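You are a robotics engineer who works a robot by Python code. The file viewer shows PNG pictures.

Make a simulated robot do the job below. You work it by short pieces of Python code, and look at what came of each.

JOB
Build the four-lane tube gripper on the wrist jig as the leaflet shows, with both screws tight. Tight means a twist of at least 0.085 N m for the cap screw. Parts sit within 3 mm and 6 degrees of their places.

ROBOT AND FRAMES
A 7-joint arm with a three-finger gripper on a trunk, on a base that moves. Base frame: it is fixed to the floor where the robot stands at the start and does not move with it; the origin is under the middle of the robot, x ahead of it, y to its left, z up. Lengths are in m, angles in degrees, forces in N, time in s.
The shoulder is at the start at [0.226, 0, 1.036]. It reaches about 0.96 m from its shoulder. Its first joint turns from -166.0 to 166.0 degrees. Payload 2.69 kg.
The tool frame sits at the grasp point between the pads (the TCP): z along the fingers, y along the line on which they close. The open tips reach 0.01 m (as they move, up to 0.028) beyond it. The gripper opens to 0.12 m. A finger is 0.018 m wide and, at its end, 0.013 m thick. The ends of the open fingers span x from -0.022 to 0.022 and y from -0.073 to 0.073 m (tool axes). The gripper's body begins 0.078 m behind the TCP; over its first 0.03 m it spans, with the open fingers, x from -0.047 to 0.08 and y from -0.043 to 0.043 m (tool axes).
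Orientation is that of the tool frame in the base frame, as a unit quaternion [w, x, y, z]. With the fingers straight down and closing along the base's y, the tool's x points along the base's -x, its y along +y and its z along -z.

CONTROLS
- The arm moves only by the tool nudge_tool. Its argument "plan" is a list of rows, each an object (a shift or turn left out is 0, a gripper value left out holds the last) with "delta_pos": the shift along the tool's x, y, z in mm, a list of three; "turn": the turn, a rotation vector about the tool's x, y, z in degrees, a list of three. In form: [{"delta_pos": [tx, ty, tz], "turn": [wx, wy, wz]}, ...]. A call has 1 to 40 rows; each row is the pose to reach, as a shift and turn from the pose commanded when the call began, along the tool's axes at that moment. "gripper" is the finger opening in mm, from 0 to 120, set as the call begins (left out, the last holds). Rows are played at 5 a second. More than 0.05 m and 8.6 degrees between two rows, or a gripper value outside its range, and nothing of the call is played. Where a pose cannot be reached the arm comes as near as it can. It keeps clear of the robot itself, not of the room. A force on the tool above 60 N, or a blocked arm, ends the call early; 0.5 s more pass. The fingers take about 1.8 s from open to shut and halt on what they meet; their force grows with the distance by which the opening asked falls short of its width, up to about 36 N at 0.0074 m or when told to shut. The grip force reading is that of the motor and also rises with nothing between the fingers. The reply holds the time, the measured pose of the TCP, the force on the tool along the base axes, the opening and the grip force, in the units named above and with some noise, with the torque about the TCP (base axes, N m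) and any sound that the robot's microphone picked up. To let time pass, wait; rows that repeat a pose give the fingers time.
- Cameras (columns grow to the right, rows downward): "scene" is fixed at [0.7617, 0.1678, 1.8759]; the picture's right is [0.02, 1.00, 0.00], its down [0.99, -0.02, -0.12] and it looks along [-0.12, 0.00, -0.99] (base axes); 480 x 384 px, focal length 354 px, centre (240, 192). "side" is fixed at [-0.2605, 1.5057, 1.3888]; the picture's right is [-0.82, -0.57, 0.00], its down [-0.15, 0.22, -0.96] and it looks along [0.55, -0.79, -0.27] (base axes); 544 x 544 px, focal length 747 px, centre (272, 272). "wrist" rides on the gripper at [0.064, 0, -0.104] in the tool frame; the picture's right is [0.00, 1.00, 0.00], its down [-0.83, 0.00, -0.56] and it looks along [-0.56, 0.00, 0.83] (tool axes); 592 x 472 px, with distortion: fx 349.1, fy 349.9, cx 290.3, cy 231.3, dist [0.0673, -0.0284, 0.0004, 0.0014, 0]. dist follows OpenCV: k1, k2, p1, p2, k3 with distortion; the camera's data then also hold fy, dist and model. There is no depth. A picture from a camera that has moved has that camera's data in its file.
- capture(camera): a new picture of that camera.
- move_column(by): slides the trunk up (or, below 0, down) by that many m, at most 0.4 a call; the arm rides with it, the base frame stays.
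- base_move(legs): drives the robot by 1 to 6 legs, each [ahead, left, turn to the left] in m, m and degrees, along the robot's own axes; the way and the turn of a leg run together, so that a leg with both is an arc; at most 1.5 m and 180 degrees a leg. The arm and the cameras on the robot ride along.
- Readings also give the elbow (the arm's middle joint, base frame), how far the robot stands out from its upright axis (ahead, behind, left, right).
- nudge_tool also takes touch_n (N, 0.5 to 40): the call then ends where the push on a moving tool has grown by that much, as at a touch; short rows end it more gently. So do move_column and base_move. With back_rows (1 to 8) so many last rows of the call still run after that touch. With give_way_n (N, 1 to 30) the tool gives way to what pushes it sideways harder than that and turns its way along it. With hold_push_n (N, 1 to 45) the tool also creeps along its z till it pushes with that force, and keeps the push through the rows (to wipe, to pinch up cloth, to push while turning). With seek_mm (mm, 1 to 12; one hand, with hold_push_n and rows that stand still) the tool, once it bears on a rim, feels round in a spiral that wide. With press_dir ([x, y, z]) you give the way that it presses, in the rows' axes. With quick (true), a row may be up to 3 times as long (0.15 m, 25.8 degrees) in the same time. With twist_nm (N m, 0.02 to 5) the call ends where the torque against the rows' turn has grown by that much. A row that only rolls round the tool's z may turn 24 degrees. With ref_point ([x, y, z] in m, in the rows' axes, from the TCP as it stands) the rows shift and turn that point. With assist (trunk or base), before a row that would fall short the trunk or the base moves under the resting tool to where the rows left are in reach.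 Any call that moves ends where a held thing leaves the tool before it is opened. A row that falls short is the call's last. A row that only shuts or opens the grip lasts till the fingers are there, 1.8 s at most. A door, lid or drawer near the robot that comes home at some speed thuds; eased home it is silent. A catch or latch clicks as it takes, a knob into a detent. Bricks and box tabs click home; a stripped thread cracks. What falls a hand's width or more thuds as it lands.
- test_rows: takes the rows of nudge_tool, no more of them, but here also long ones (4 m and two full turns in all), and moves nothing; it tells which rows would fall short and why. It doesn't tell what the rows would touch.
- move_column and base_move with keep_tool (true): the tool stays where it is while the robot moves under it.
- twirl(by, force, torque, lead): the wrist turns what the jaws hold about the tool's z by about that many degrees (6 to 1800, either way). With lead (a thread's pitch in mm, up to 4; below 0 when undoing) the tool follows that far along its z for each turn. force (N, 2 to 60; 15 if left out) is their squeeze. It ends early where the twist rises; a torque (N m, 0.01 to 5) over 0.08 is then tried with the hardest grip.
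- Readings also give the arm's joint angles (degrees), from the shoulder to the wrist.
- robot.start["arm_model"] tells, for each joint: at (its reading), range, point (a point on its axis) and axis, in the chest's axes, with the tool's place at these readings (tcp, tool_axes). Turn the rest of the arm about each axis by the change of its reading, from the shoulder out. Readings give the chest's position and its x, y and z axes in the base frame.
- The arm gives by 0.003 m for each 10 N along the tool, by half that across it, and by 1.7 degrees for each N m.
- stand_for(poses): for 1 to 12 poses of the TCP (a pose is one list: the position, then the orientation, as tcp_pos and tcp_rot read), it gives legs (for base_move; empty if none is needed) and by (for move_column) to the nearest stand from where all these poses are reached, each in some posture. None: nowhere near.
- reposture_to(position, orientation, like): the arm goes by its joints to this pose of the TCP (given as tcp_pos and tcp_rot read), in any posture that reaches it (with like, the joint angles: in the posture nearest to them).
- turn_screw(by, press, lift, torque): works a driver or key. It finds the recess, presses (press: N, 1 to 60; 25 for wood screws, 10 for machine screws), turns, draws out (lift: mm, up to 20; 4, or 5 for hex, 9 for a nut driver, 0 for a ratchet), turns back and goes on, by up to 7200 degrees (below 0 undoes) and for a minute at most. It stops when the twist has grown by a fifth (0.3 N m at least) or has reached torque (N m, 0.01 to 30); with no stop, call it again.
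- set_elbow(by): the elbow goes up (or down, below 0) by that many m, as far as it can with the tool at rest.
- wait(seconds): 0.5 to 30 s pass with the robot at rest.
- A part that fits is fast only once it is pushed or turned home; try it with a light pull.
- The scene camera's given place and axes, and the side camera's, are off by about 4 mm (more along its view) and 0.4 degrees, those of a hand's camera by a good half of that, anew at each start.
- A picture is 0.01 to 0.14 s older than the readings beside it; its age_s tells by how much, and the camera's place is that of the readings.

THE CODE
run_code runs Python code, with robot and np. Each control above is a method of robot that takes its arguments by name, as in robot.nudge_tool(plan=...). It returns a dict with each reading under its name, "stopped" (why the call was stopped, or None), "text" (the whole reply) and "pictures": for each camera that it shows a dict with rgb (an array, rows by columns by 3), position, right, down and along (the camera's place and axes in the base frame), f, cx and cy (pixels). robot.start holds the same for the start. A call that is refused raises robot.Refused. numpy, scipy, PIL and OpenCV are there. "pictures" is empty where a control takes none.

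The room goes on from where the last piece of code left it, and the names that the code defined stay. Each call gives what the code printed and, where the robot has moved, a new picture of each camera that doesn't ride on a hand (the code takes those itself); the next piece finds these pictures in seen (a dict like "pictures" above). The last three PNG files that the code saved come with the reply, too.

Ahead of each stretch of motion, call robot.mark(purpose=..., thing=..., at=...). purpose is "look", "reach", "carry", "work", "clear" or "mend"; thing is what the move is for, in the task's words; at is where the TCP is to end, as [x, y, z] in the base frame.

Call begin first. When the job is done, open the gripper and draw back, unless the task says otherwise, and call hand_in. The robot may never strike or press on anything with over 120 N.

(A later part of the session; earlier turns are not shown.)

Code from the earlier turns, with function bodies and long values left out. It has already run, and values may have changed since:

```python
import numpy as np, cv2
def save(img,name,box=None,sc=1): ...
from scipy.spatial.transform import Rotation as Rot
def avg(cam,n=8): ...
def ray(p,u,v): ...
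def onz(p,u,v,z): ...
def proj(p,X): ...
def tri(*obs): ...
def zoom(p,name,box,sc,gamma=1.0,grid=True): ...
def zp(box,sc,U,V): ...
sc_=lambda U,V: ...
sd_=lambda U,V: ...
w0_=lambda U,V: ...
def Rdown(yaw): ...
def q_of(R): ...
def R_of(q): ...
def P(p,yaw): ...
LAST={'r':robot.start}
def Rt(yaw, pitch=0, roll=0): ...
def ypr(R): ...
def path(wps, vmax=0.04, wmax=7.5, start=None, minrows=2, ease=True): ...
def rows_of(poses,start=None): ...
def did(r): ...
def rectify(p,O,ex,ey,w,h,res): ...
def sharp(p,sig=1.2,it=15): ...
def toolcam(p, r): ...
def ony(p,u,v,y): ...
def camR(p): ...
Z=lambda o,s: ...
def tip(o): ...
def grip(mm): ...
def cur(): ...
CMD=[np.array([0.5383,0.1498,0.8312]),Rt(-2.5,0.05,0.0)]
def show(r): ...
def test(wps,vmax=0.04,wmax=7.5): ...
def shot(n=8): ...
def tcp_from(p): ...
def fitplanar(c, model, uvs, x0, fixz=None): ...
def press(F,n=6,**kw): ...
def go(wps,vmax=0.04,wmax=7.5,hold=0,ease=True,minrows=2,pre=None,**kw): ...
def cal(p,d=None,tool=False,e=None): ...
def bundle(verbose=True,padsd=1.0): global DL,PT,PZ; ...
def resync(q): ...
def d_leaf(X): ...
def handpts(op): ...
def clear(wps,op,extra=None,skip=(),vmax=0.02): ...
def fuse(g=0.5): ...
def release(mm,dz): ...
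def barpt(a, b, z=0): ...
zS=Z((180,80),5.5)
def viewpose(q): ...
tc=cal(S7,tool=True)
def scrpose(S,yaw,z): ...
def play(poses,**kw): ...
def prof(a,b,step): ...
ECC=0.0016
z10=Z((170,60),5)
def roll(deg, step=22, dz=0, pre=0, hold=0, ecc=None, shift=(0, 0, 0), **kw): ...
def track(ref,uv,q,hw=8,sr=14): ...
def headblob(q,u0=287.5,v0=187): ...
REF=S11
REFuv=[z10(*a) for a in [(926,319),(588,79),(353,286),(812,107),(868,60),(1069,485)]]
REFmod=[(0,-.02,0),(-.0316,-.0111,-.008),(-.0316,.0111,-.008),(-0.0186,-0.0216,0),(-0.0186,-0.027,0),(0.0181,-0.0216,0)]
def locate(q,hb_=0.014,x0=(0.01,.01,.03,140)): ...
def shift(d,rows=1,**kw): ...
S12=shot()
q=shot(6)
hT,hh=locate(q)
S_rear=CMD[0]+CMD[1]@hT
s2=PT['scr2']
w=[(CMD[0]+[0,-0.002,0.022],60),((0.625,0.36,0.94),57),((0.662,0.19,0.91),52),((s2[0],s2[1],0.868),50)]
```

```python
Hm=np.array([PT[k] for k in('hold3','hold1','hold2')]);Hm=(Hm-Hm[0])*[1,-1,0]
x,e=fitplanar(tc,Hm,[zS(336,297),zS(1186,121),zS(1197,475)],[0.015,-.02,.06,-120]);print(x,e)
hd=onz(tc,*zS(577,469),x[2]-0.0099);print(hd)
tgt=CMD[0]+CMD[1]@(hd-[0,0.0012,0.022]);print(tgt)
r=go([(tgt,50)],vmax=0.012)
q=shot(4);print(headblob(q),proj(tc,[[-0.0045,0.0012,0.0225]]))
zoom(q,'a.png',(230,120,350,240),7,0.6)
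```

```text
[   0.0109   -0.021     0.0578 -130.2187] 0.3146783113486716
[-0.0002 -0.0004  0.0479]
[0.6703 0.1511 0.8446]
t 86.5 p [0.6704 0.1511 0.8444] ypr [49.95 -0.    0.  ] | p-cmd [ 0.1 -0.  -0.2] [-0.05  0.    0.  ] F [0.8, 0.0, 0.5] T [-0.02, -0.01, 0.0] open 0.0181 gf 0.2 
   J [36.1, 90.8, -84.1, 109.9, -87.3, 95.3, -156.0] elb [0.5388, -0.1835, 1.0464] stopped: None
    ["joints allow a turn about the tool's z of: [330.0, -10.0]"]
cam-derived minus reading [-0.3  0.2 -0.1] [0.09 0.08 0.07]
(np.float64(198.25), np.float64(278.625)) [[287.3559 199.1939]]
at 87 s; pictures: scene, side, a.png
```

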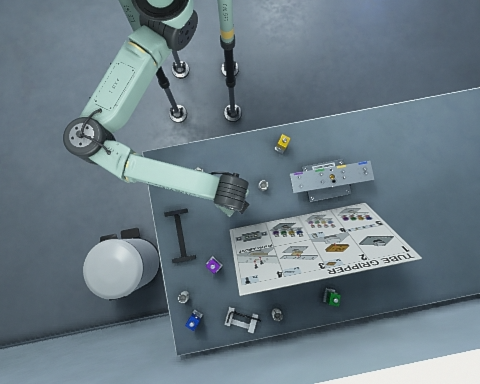

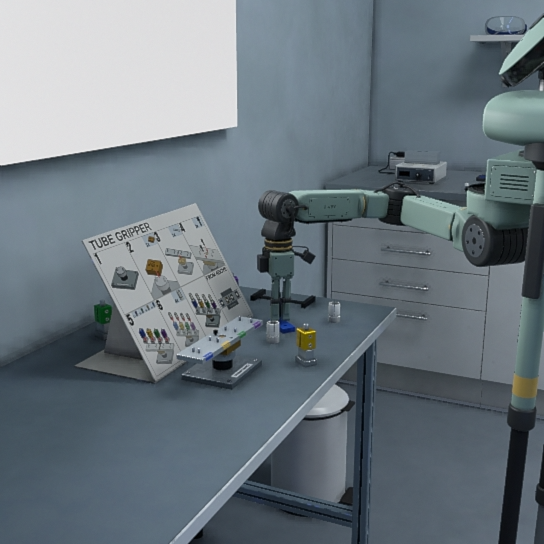

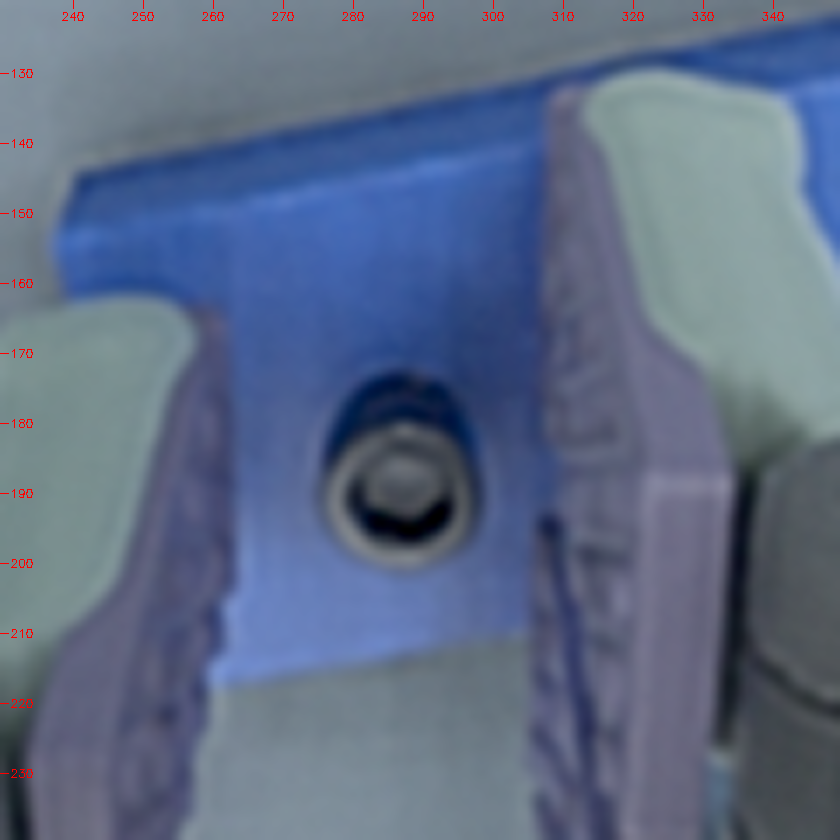

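```python
r=grip(5)
hole=S_rear+0.034*np.array([np.cos(np.radians(189)),np.sin(np.radians(189)),0]);print(hole)
pS=hole-Rt(55)@np.array([0,0.0011,0]);p0=CMD[0].copy()
w=[(p0+[0,0,0.025],50),((0.655,0.185,0.915),51),((0.594,0.385,0.945),55),(np.r_[pS[:2]+[0.0004,-0.003],0.936],55),(np.r_[pS[:2],0.926],55)]
clear(w,0.008,np.array([[0,0,0.043]]))
if test(w):
    robot.mark(purpose='carry',thing='cap screw',at=[float(pS[0]),float(pS[1]),0.907])
    r=go(w,vmax=0.035,pre=[(p0+[0,0,0.003],Rt(50)),(p0+[0,0,0.012],Rt(50))])
    fuse()
    S14=shot()
    zoom(S14,'a.png',(170,60,400,290),5,0.6)
    zoom(avg('side',8),'b.png',(205,300,255,350),16,0.7)
```

```text
t 87.5 p [0.6713 0.1521 0.8437] ypr [49.95 -0.    0.  ] | p-cmd [ 1.   1.  -0.9] [-0.05  0.    0.  ] F [0.0, -0.2, 3.2] T [0.02, -0.05, 0.02] open 0.0053 gf 21.0 
   J [36.0, 90.8, -84.1, 109.8, -87.3, 95.3, -156.1] elb [0.5383, -0.1811, 1.0451] stopped: None
    ['mean force: [-0.04, -0.05, 0.93]', "joints allow a turn about the tool's z of: [330.0, -10.0]"]
[0.5855 0.4336 0.8742]
{'leaf': 0.056, 'zmin': 0.809, 'yellow': 0.071, 'c2': 0.039}
11 rows: every row is in reach
t 90.8 p [0.5876 0.433  0.9247] ypr [55.18 -0.26  0.  ] | p-cmd [ 1.2 -0.  -1.3] [ 0.18 -0.26  0.  ] F [0.5, 0.7, -0.6] T [-0.04, 0.01, 0.0] open 0.005 gf 32.4 
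   J [-6.8, 100.6, -83.1, 84.7, -79.8, 97.9, -142.2] elb [0.5714, 0.0778, 1.1074] stopped: None
    ["joints allow a turn about the tool's z of: [320.0, -30.0]"]
fused by [ 0.8  0.2 -0.1] -> [0.5872 0.4332 0.9259] [55.05 -0.07 -0.  ]
cam-derived minus reading [0.7 0.7 2.1] [ 0.01 -0.02 -0.02]
at 91 s; pictures: scene, side, a.png, b.png
```

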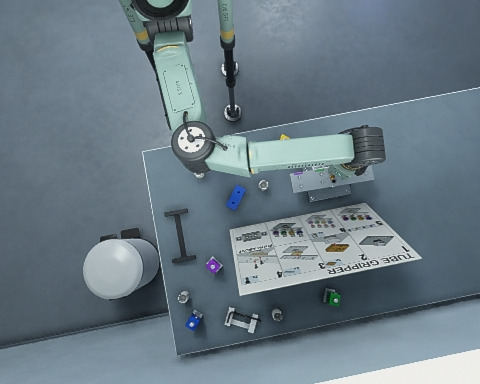

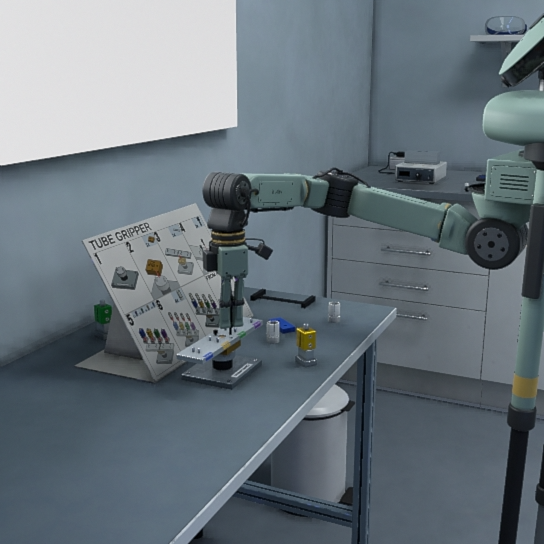

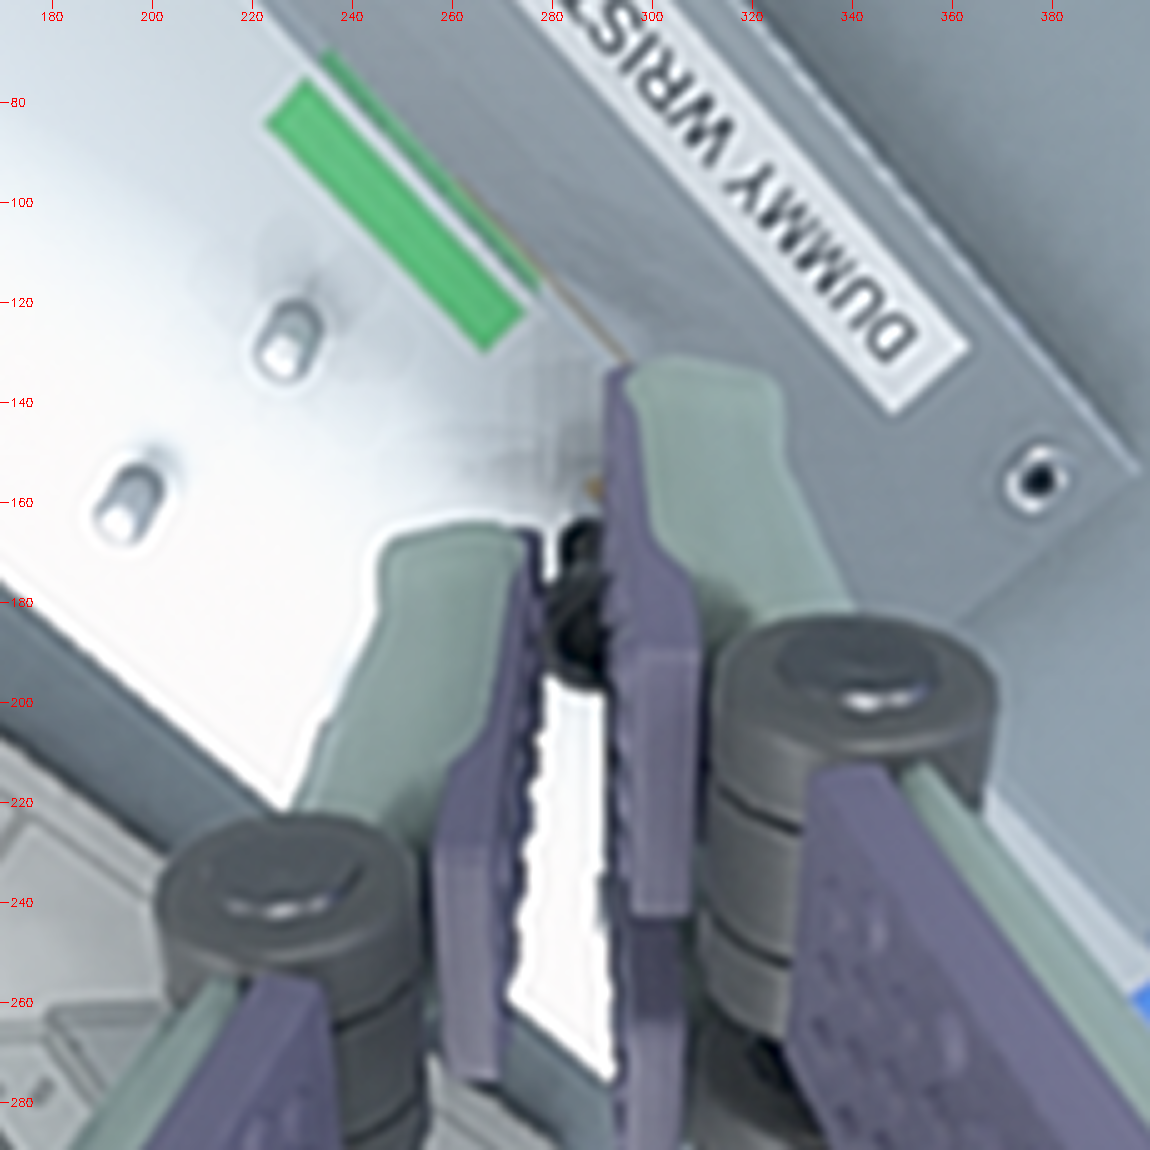

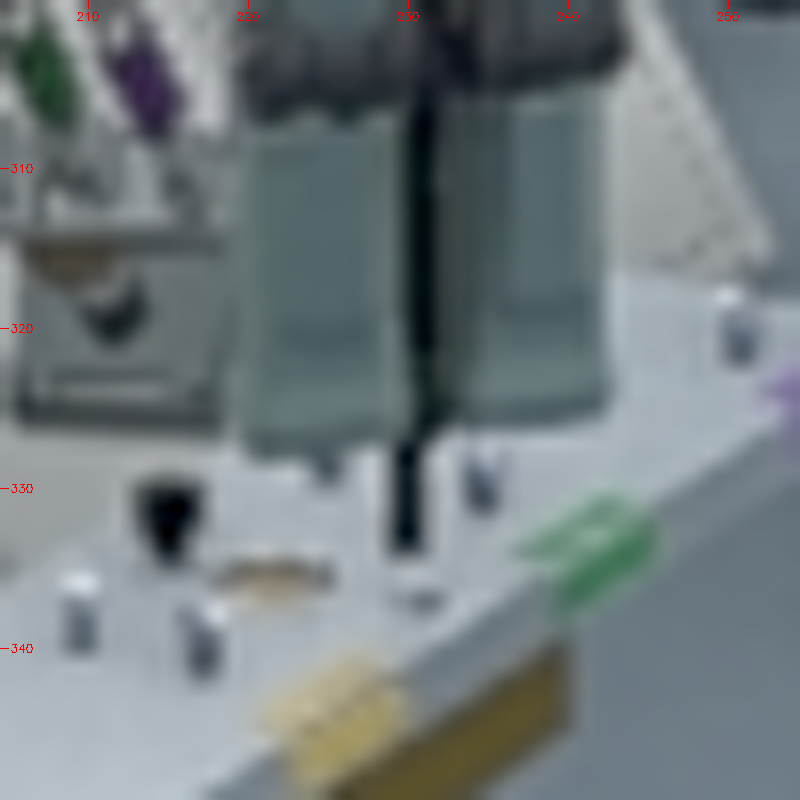

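```python
modF=[(-.0316,-.0111,-.008),(-.0316,.0111,-.008),(-0.0186,-0.0216,0),(-0.0186,-0.027,0),(-0.0446,-0.0216,0),(-0.0446,-0.027,0)]
x,e=fitplanar(tc,modF,[z10(*a) for a in [(283,358),(120,524),(485,354),(527,312),(263,123),(306,76)]],[-0.01,-.01,.05,135]);print(x,e,LAST['yaw']+180-x[3])
holeT=x[:3]+Rot.from_euler('z',x[3],degrees=True).apply([0,-.02,0]);print('hole in tool',holeT,proj(tc,holeT))
for z in (0.043,0.046): print('tip near edge',onz(tc,*z10(588,518),z),'left edge',onz(tc,*z10(559,550),z))
zoom(S14,'a.png',(265,145,310,205),16,0.5)
```

```text
[ -0.0137  -0.0114   0.0512 136.5514] 0.1511232853042386 98.44856661217432
hole in tool [0.     0.0032 0.0512] [[292.0471 161.5733]]
tip near edge [0.0027 0.0009 0.043 ] left edge [-0.0004 -0.0017  0.043 ]
tip near edge [0.0014 0.0009 0.046 ] left edge [-0.0017 -0.0018  0.046 ]
at 91 s; pictures: a.png
```

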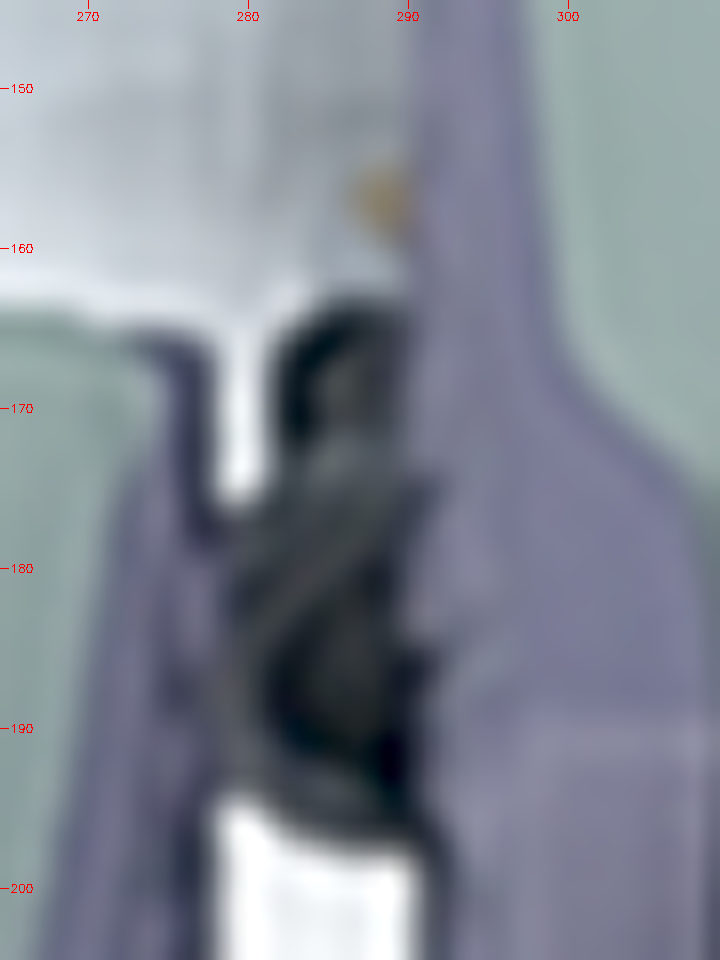

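```python
p=CMD[0]+CMD[1]@np.array([0.0004,0.0021,0])
r=go([(np.r_[p[:2],0.903],55)],vmax=0.003,ease=False,touch_n=3.5,pre=[(p,Rt(55))]*2)
S15=shot()
zoom(S15,'a.png',(170,60,400,290),5,0.6)
zoom(avg('side',8),'b.png',(205,300,255,350),16,0.7)
```

```text
t 93.1 p [0.5857 0.4337 0.9102] ypr [55.03 -0.11 -0.46] | p-cmd [ 0.5 -0.4  0. ] [ 0.03 -0.11 -0.46] F [3.4, 0.1, -1.1] T [0.02, -0.09, -0.03] open 0.005 gf 32.7 
   J [-6.7, 99.6, -84.3, 86.0, -81.1, 96.6, -141.3] elb [0.5723, 0.075, 1.1006] stopped: stopped in row 9: the force on the tool changed by as much as was asked; the commanded pose now lies on the row's line, as far along as the tool got
    ["joints allow a turn about the tool's z of: [320.0, -30.0]", "stopped in row 9: the force on the tool changed by as much as was asked; the commanded pose now lies on the row's line, as far along as the tool got"]
cam-derived minus reading [ 1.3 -0.1 -0.7] [ 0.08 -0.05  0.02]
at 93 s; pictures: scene, side, a.png, b.png
```

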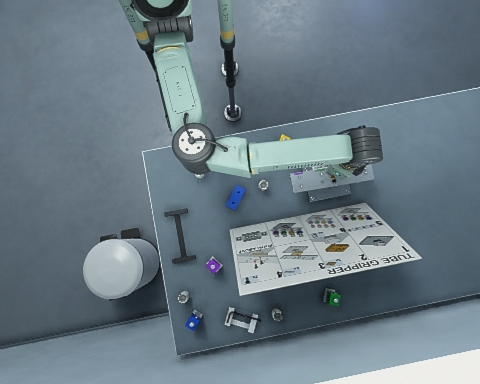

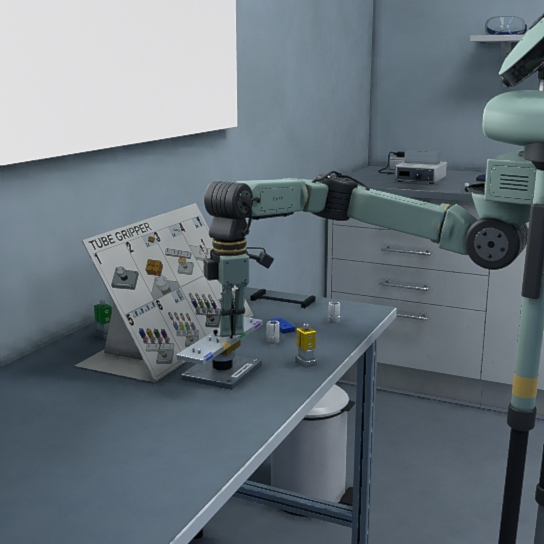

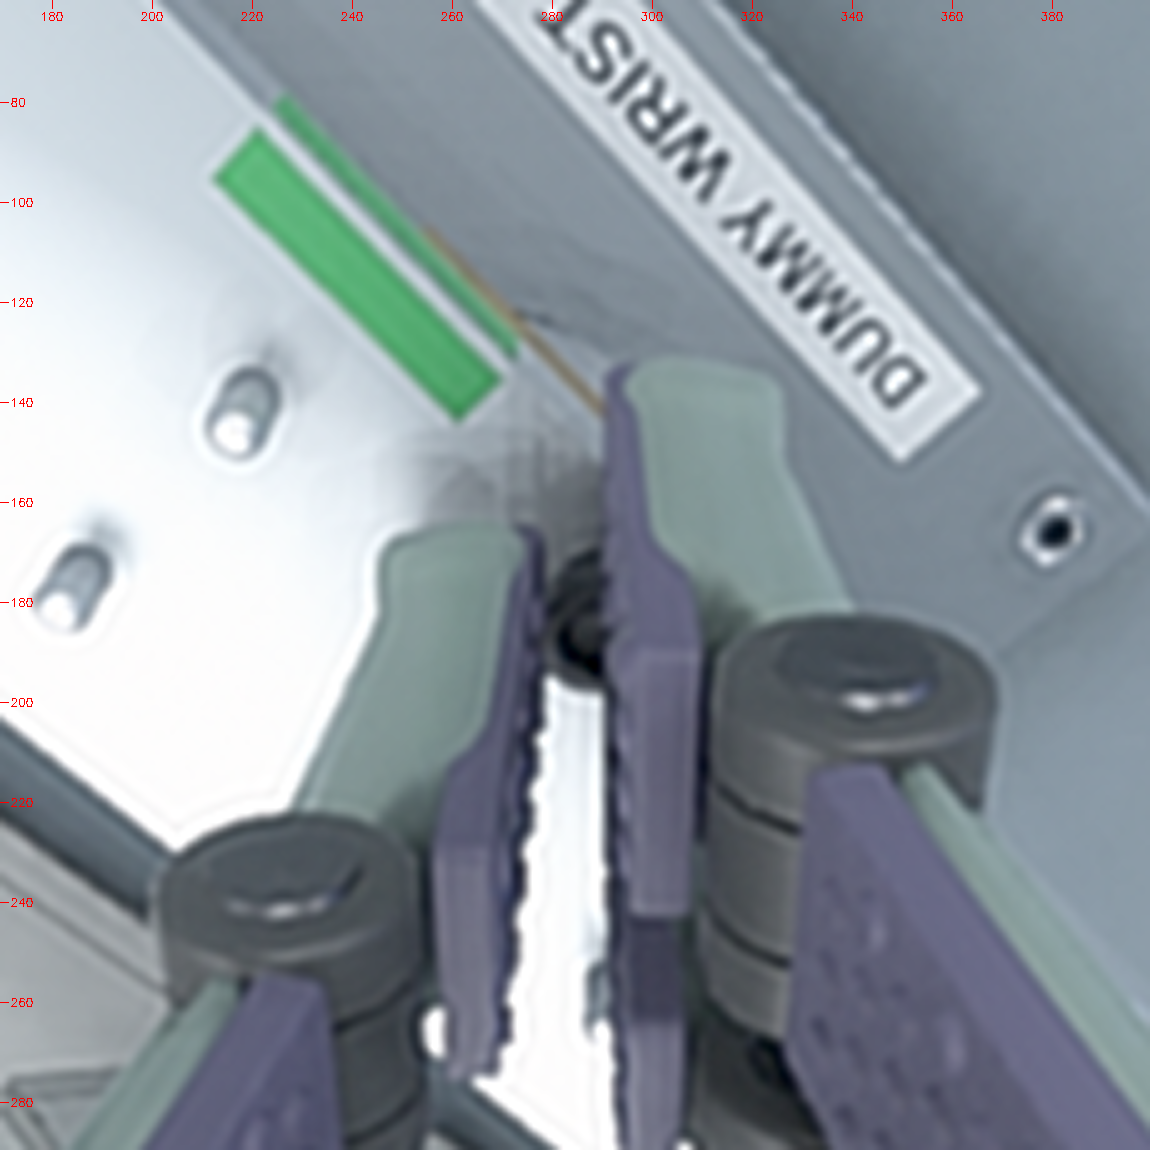

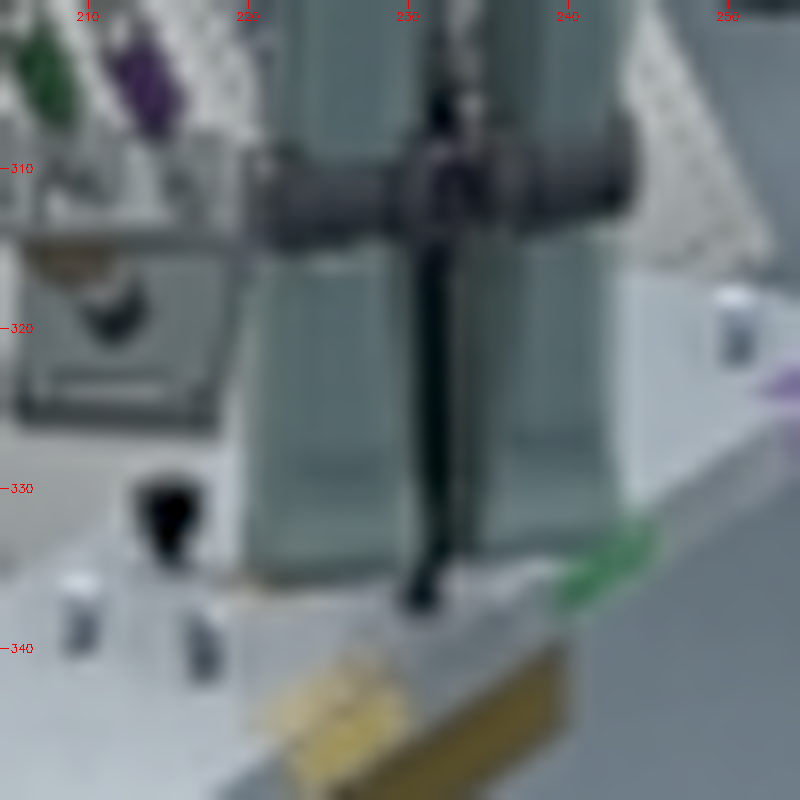

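```python
robot.mark(purpose='work',thing='cap screw',at=[0.586,0.434,0.904])
r=roll(300,step=20,pre=1,shift=CMD[1].T@np.array([0.0006,0,-0.0012]),twist_nm=0.12,hold=1,dz=0.0007)
q=shot(4)
zoom(q,'b.png',(170,60,400,290),4,0.6)
```

```text
t 96.8 p [0.587  0.4358 0.9084] ypr [114.65  -0.19  -0.12] | p-cmd [1.  0.2 0.1] [-0.35 -0.19 -0.12] F [3.3, -0.3, 0.2] T [0.02, -0.01, -0.02] open 0.005 gf 32.6 
   J [-7.0, 111.0, -96.7, 85.7, -68.7, 85.4, 155.9] elb [0.5546, 0.0744, 1.1607] stopped: None
    ["joints allow a turn about the tool's z of: [20.0, -330.0]"]
cam-derived minus reading [-1.3 -0.4  0.9] [ 0.31 -0.07  0.09]
at 97 s; pictures: scene, side, b.png
```

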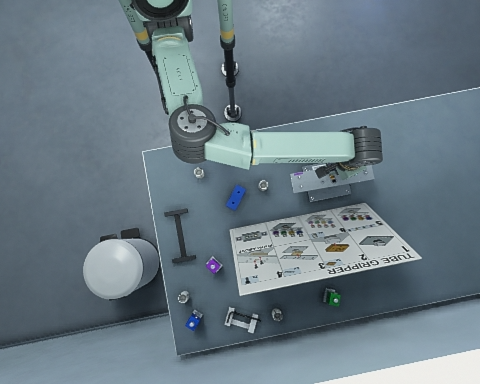

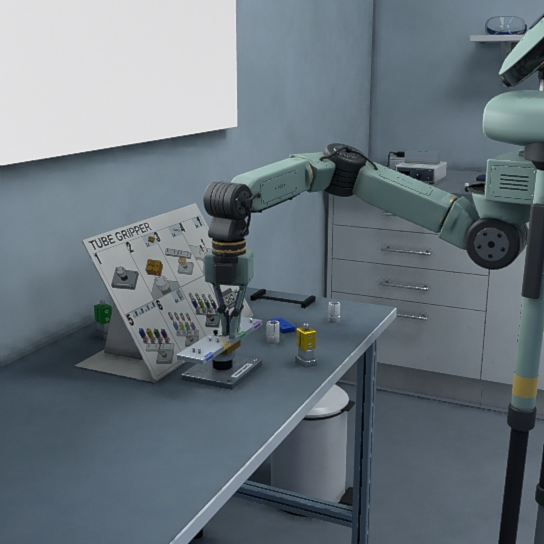

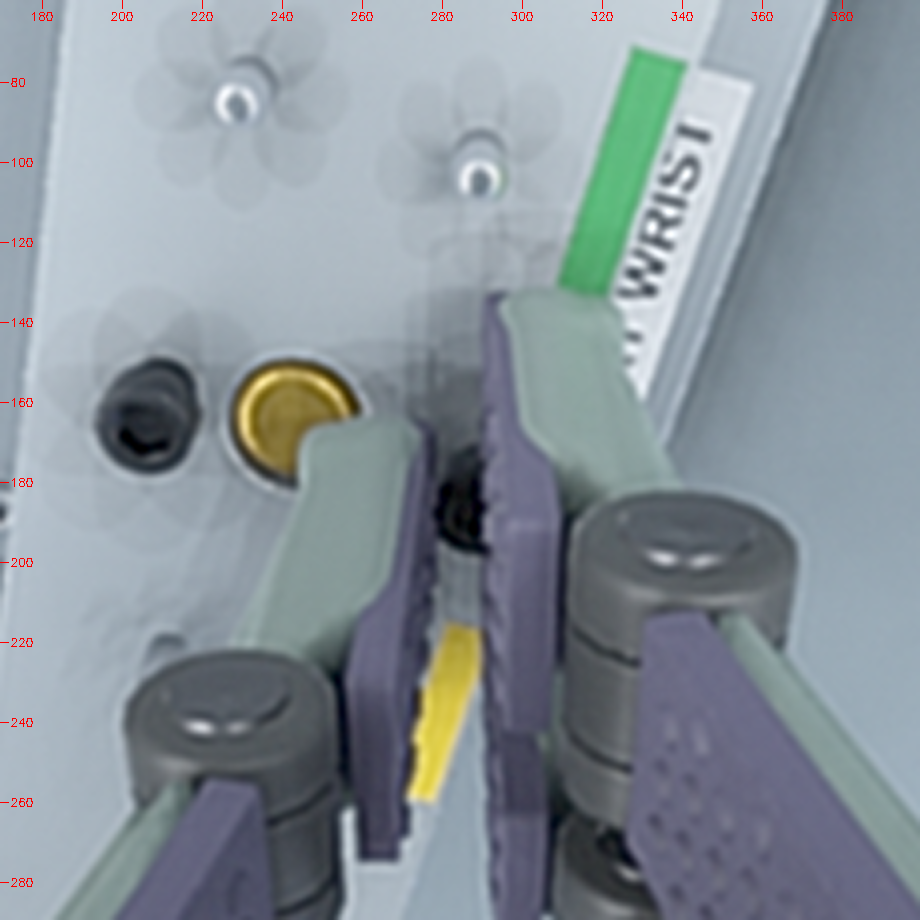

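```python
r=roll(-305,step=23,pre=3,shift=CMD[1].T@np.array([0.0008,0,-0.002]),gripper=11.5,twist_nm=0.15)
S16=shot(6)
zoom(S16,'a.png',(170,60,400,290),5,0.6)
zoom(avg('side',8),'b.png',(205,300,255,350),14,0.7)
```

```text
t 101.6 p [0.588  0.4339 0.9093] ypr [60.    0.04 -0.16] | p-cmd [ 1.3 -0.3  3. ] [ 0.    0.04 -0.16] F [0.0, 0.5, 0.8] T [-0.01, 0.02, -0.02] open 0.0118 gf 0.1 
   J [-7.0, 95.9, -80.7, 86.1, -84.7, 99.7, -145.9] elb [0.5757, 0.0803, 1.0805] stopped: None
    ["joints allow a turn about the tool's z of: [320.0, -20.0]"]
cam-derived minus reading [-0.9  0.6 -0.3] [ 0.06 -0.02  0.01]
at 102 s; pictures: scene, side, a.png, b.png
```

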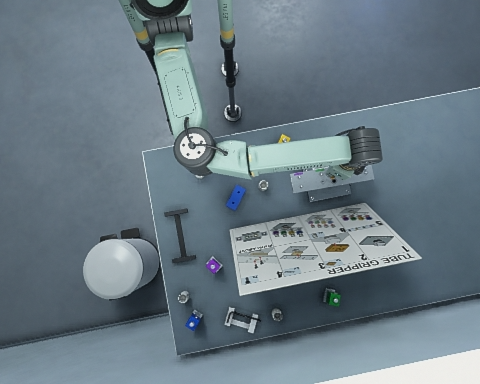

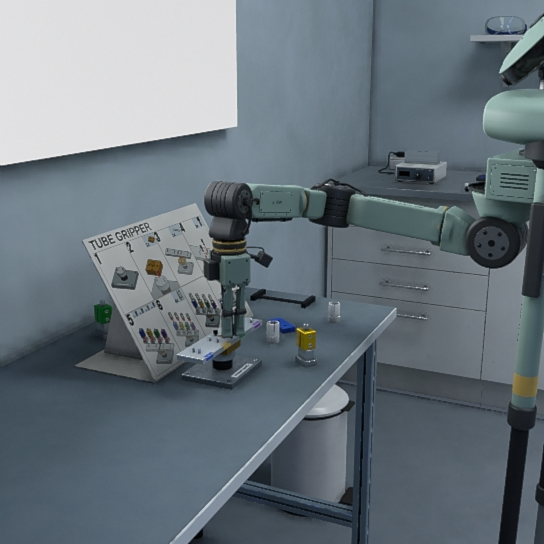

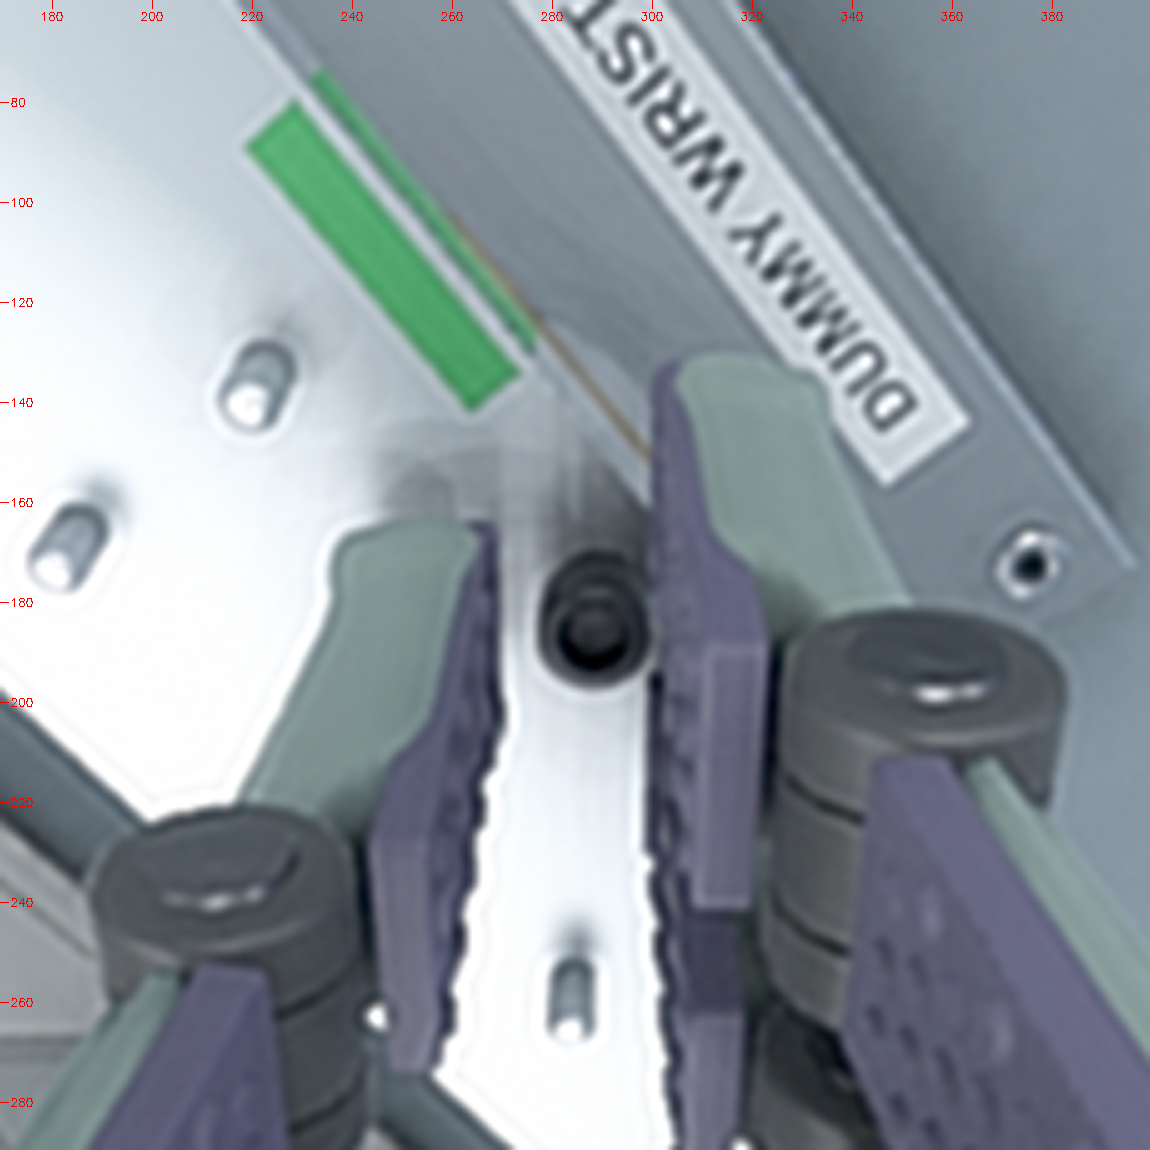

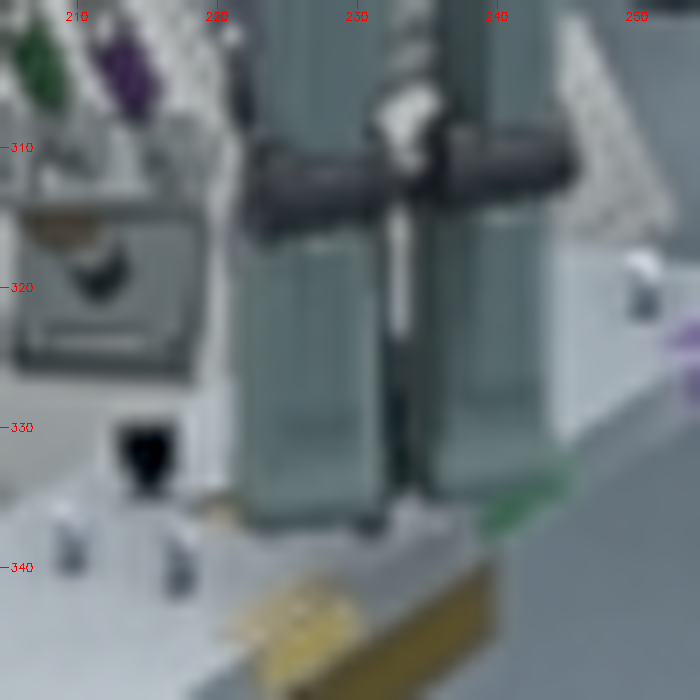

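```python
REF_R=(REF,REFuv,REFmod)
REF=S16;REFuv=[z10(*a) for a in [(251,406),(54,572),(471,413),(521,373),(245,146),(295,98),(570,1029)]];REFmod=modF+[(.0316,-.0086,-.008)]
REF_F=(REF,REFuv,REFmod)
locF=lambda q:locate(q,-0.02,(-.01,-.01,.03,140))
hT,hh=locF(S16)
def settle(hT,zt,tol=0.0008):
    CMD[0][2]=0.8742+hT[2]
    d=hT-np.array([0,ECC,zt])
    if np.abs(d).max()>tol: shift(d);return True
settle(hT,0.0315)
q=shot(4);hT,hh=locF(q)
def stroke(loc,tw=0.12,dz=0.0003,up=0.0003,g=4):
    r=roll(310,step=20,pre=3,gripper=g,twist_nm=tw,hold=1,dz=dz)
    if r['stopped'] or r['opening']<0.0045: return None
    r=roll(-310,step=23,pre=2,shift=(0,0,-up),gripper=11.5,twist_nm=0.15)
    if r['stopped']: return None
    q=shot(4);LAST['q']=q;return loc(q)
o=stroke(locF)
zoom(LAST['q'],'a.png',(170,60,400,290),4,0.6)
```

```text
n 7 rms 5.50 hole in tool [-3.3475 -1.8101 32.6561] bar heading 90.76 far 197.2 left 276.9 head height 2.8
t 102.1 p [0.5902 0.4348 0.9097] ypr [60.1  -0.2   0.11] | p-cmd [-1.1 -0.6  4. ] [ 0.1  -0.2   0.11] F [-5.6, -1.8, 1.0] T [-0.05, 0.19, 0.03] open 0.0126 gf 1.8 
   J [-7.2, 95.9, -80.8, 85.2, -84.7, 99.7, -146.7] elb [0.5756, 0.0789, 1.078] stopped: None
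    ["joints allow a turn about the tool's z of: [330.0, -20.0]"]
cam-derived minus reading [-0.6 -0.8  0. ] [ 0.15  0.03 -0.07]
n 7 rms 5.55 hole in tool [-2.0885 -0.4783 32.1831] bar heading 90.44 far 194.1 left 280.2 head height 2.0
t 106.9 p [0.589  0.436  0.9086] ypr [110.11  -0.34   0.88] | p-cmd [-2.4 -0.7  3.2] [ 0.11 -0.34  0.88] F [-6.8, -5.2, 1.1] T [-0.07, 0.18, 0.01] open 0.0052 gf 23.7 
   J [-7.3, 109.8, -96.2, 84.4, -69.0, 86.6, 159.9] elb [0.5579, 0.0784, 1.1569] stopped: None
    ["joints allow a turn about the tool's z of: [20.0, -330.0]"]
t 109.8 p [0.5875 0.4357 0.9129] ypr [-131.59    0.31   -0.14] | p-cmd [-1.2 -1.5  0. ] [ 0.    0.31 -0.14] F [-1.0, 1.2, 3.8] T [0.05, -0.09, 0.01] open 0.0116 gf 0.0 
   J [-6.7, 103.2, -88.2, 85.0, -76.7, 93.0, 43.7] elb [0.5706, 0.0773, 1.1209] stopped: stopped in row 10: the torque grew by the amount asked; the commanded pose is now the measured one
    ["joints allow a turn about the tool's z of: [130.0, -210.0]", 'stopped in row 10: the torque grew by the amount asked; the commanded pose is now the measured one']
Traceback (most recent call last):
  File "code57", line 20, in <module>
    zoom(LAST['q'],'a.png',(170,60,400,290),4,0.6)
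         ~~~~^^^^^
KeyError: 'q'
at 110 s; pictures: scene, side
```

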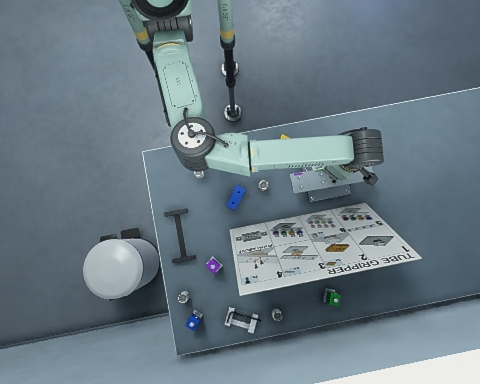

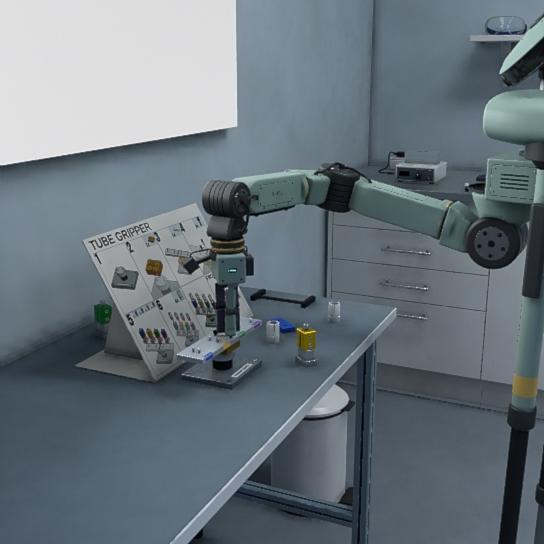

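```python
S17=shot(6)
zoom(S17,'a.png',(170,60,400,290),5,0.6)
zoom(avg('side',8),'b.png',(165,295,275,385),10,0.7)
REF=S16;REFmod=modF+[(.0316,.0086,-.008)];REF_F=(REF,REFuv,REFmod)
y_=LAST['yaw'];LAST['yaw']=60;locF(S16);LAST['yaw']=y_
print(CMD[0],y_)
```

```text
cam-derived minus reading [-0.9 -0.8 -0.9] [ 0.22 -0.09  0.04]
n 7 rms 0.24 hole in tool [-0.5555  1.8326 34.8991] bar heading 98.97 far 197.2 left 276.9 head height 10.2
[0.5887 0.4372 0.9129] -131.5859262732167
at 110 s; pictures: a.png, b.png
```

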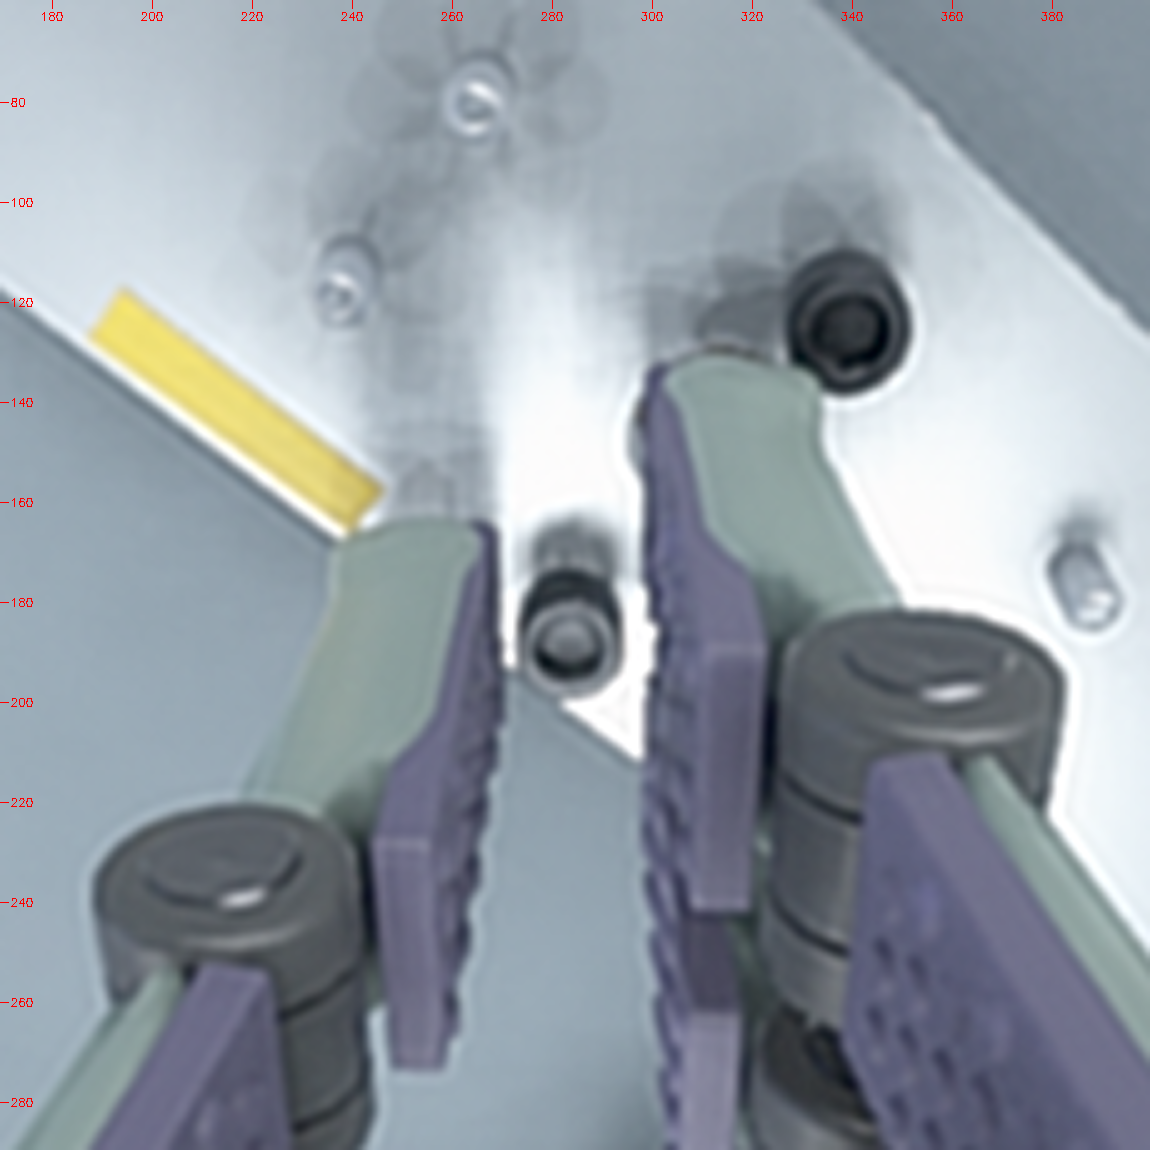

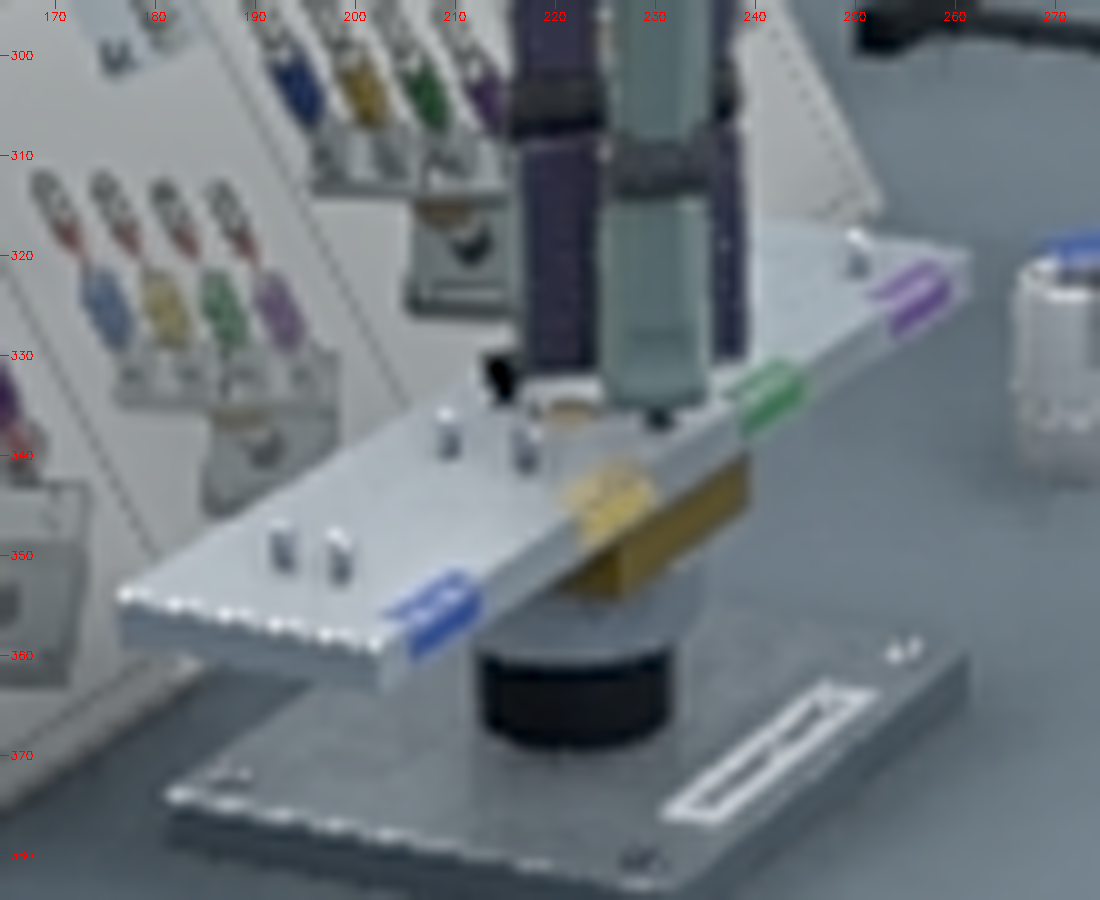

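```python
m=[(.0316,.0086,-.008),(.0316,-.0086,-.008),(0.0181,-0.0216,0),(0.0441,-0.0216,0),(0.0441,-0.027,0),(-.0316,.0111,-.008)]
x,e=fitplanar(tc,m,[z10(*a) for a in [(477,101),(339,294),(385,490),(124,286),(87,335),(1098,608)]],[0.01,.01,.038,-50]);print(x,e,LAST['yaw']+180-x[3])
Rz_=Rot.from_euler('z',x[3],degrees=True)
hF=x[:3]+Rz_.apply([0,-.02,0]);hR=x[:3]+Rz_.apply([0,.014,0]);print(hF,hR)
for hh in (0.008,0.009,0.010,0.011): print(hh,proj(tc,[hF-[0,0,hh],hR-[0,0,hh]]).ravel())
print(z10(571,648),z10(850,331))
p,R=cur();print(p+R@hF,p+R@hR)
```

```text
[  0.0128   0.0119   0.0361 -50.0852] 0.3665564643013326 98.49930496745122
[-0.0025 -0.001   0.0361] [0.0236 0.0209 0.0361]
0.008 [282.3595 188.5366 339.5796 126.6318]
0.009 [282.3118 189.6193 339.8823 127.4566]
0.01 [282.2636 190.7141 340.1889 128.2916]
0.011 [282.2148 191.8214 340.4993 129.1371]
[283.7 189.1] [339.5 125.7]
[0.5849 0.4344 0.8768] [0.6186 0.4394 0.8766]
at 110 s; pictures: none, as the robot has not moved
```

```python
def locate(q,hb_=0.014,x0=(0.01,.01,.03,140)):
    tr=[track(REF,u,q) for u in REFuv];ok=[i for i,t_ in enumerate(tr) if t_[1]>0.75]
    assert len(ok)>=4,'too few marks'
    x,e=fitplanar(tc,[REFmod[i] for i in ok],[tr[i][0] for i in ok],list(x0))
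    hT=x[:3]+Rot.from_euler('z',x[3],degrees=True).apply([0,hb_,0])
    far,left=headblob(q)
    hs=np.linspace(0.002,0.014,50);v=[proj(tc,[hT-[0.0045,0,a-0.0005]])[0,1] for a in hs];hh=np.interp(far,v,hs)
    print('n',len(ok),'rms %.2f'%e,'hole in tool',hT*1000,'bar heading %.2f'%(LAST['yaw']+180-x[3]),'far %.1f left %.1f head height %.1f'%(far,left,hh*1000))
    assert e<0.9,'bad fit'
    return hT,hh
CMD[:]=[cur()[0],Rt(LAST['yaw'])]
robot.mark(purpose='mend',thing='cap screw',at=[0.586,0.434,0.906])
r=roll(LAST['yaw']-60,step=23,pre=1,shift=(-0.0025,-0.0024,0),twist_nm=0.15)
if not r['stopped']:
    q=shot(6);zoom(q,'a.png',(170,60,400,290),4,0.6);hT,hh=locF(q)
```

```text
t 113.1 p [0.5875 0.4327 0.9098] ypr [59.75 -0.5   0.29] | p-cmd [ 0.9 -0.9 -3.1] [-0.25 -0.5   0.29] F [0.2, 0.9, -0.4] T [-0.01, -0.04, -0.01] open 0.0122 gf 0.0 
   J [-7.0, 96.3, -80.6, 85.5, -83.8, 100.2, -146.2] elb [0.5763, 0.0765, 1.0797] stopped: None
    ["joints allow a turn about the tool's z of: [320.0, -20.0]"]
cam-derived minus reading [-0.7 -0.6  0.3] [ 0.21 -0.08 -0.09]
n 7 rms 0.33 hole in tool [-1.8468  2.0951 34.5825] bar heading 99.18 far 199.4 left 277.4 head height 9.3
at 113 s; pictures: scene, side, a.png
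```

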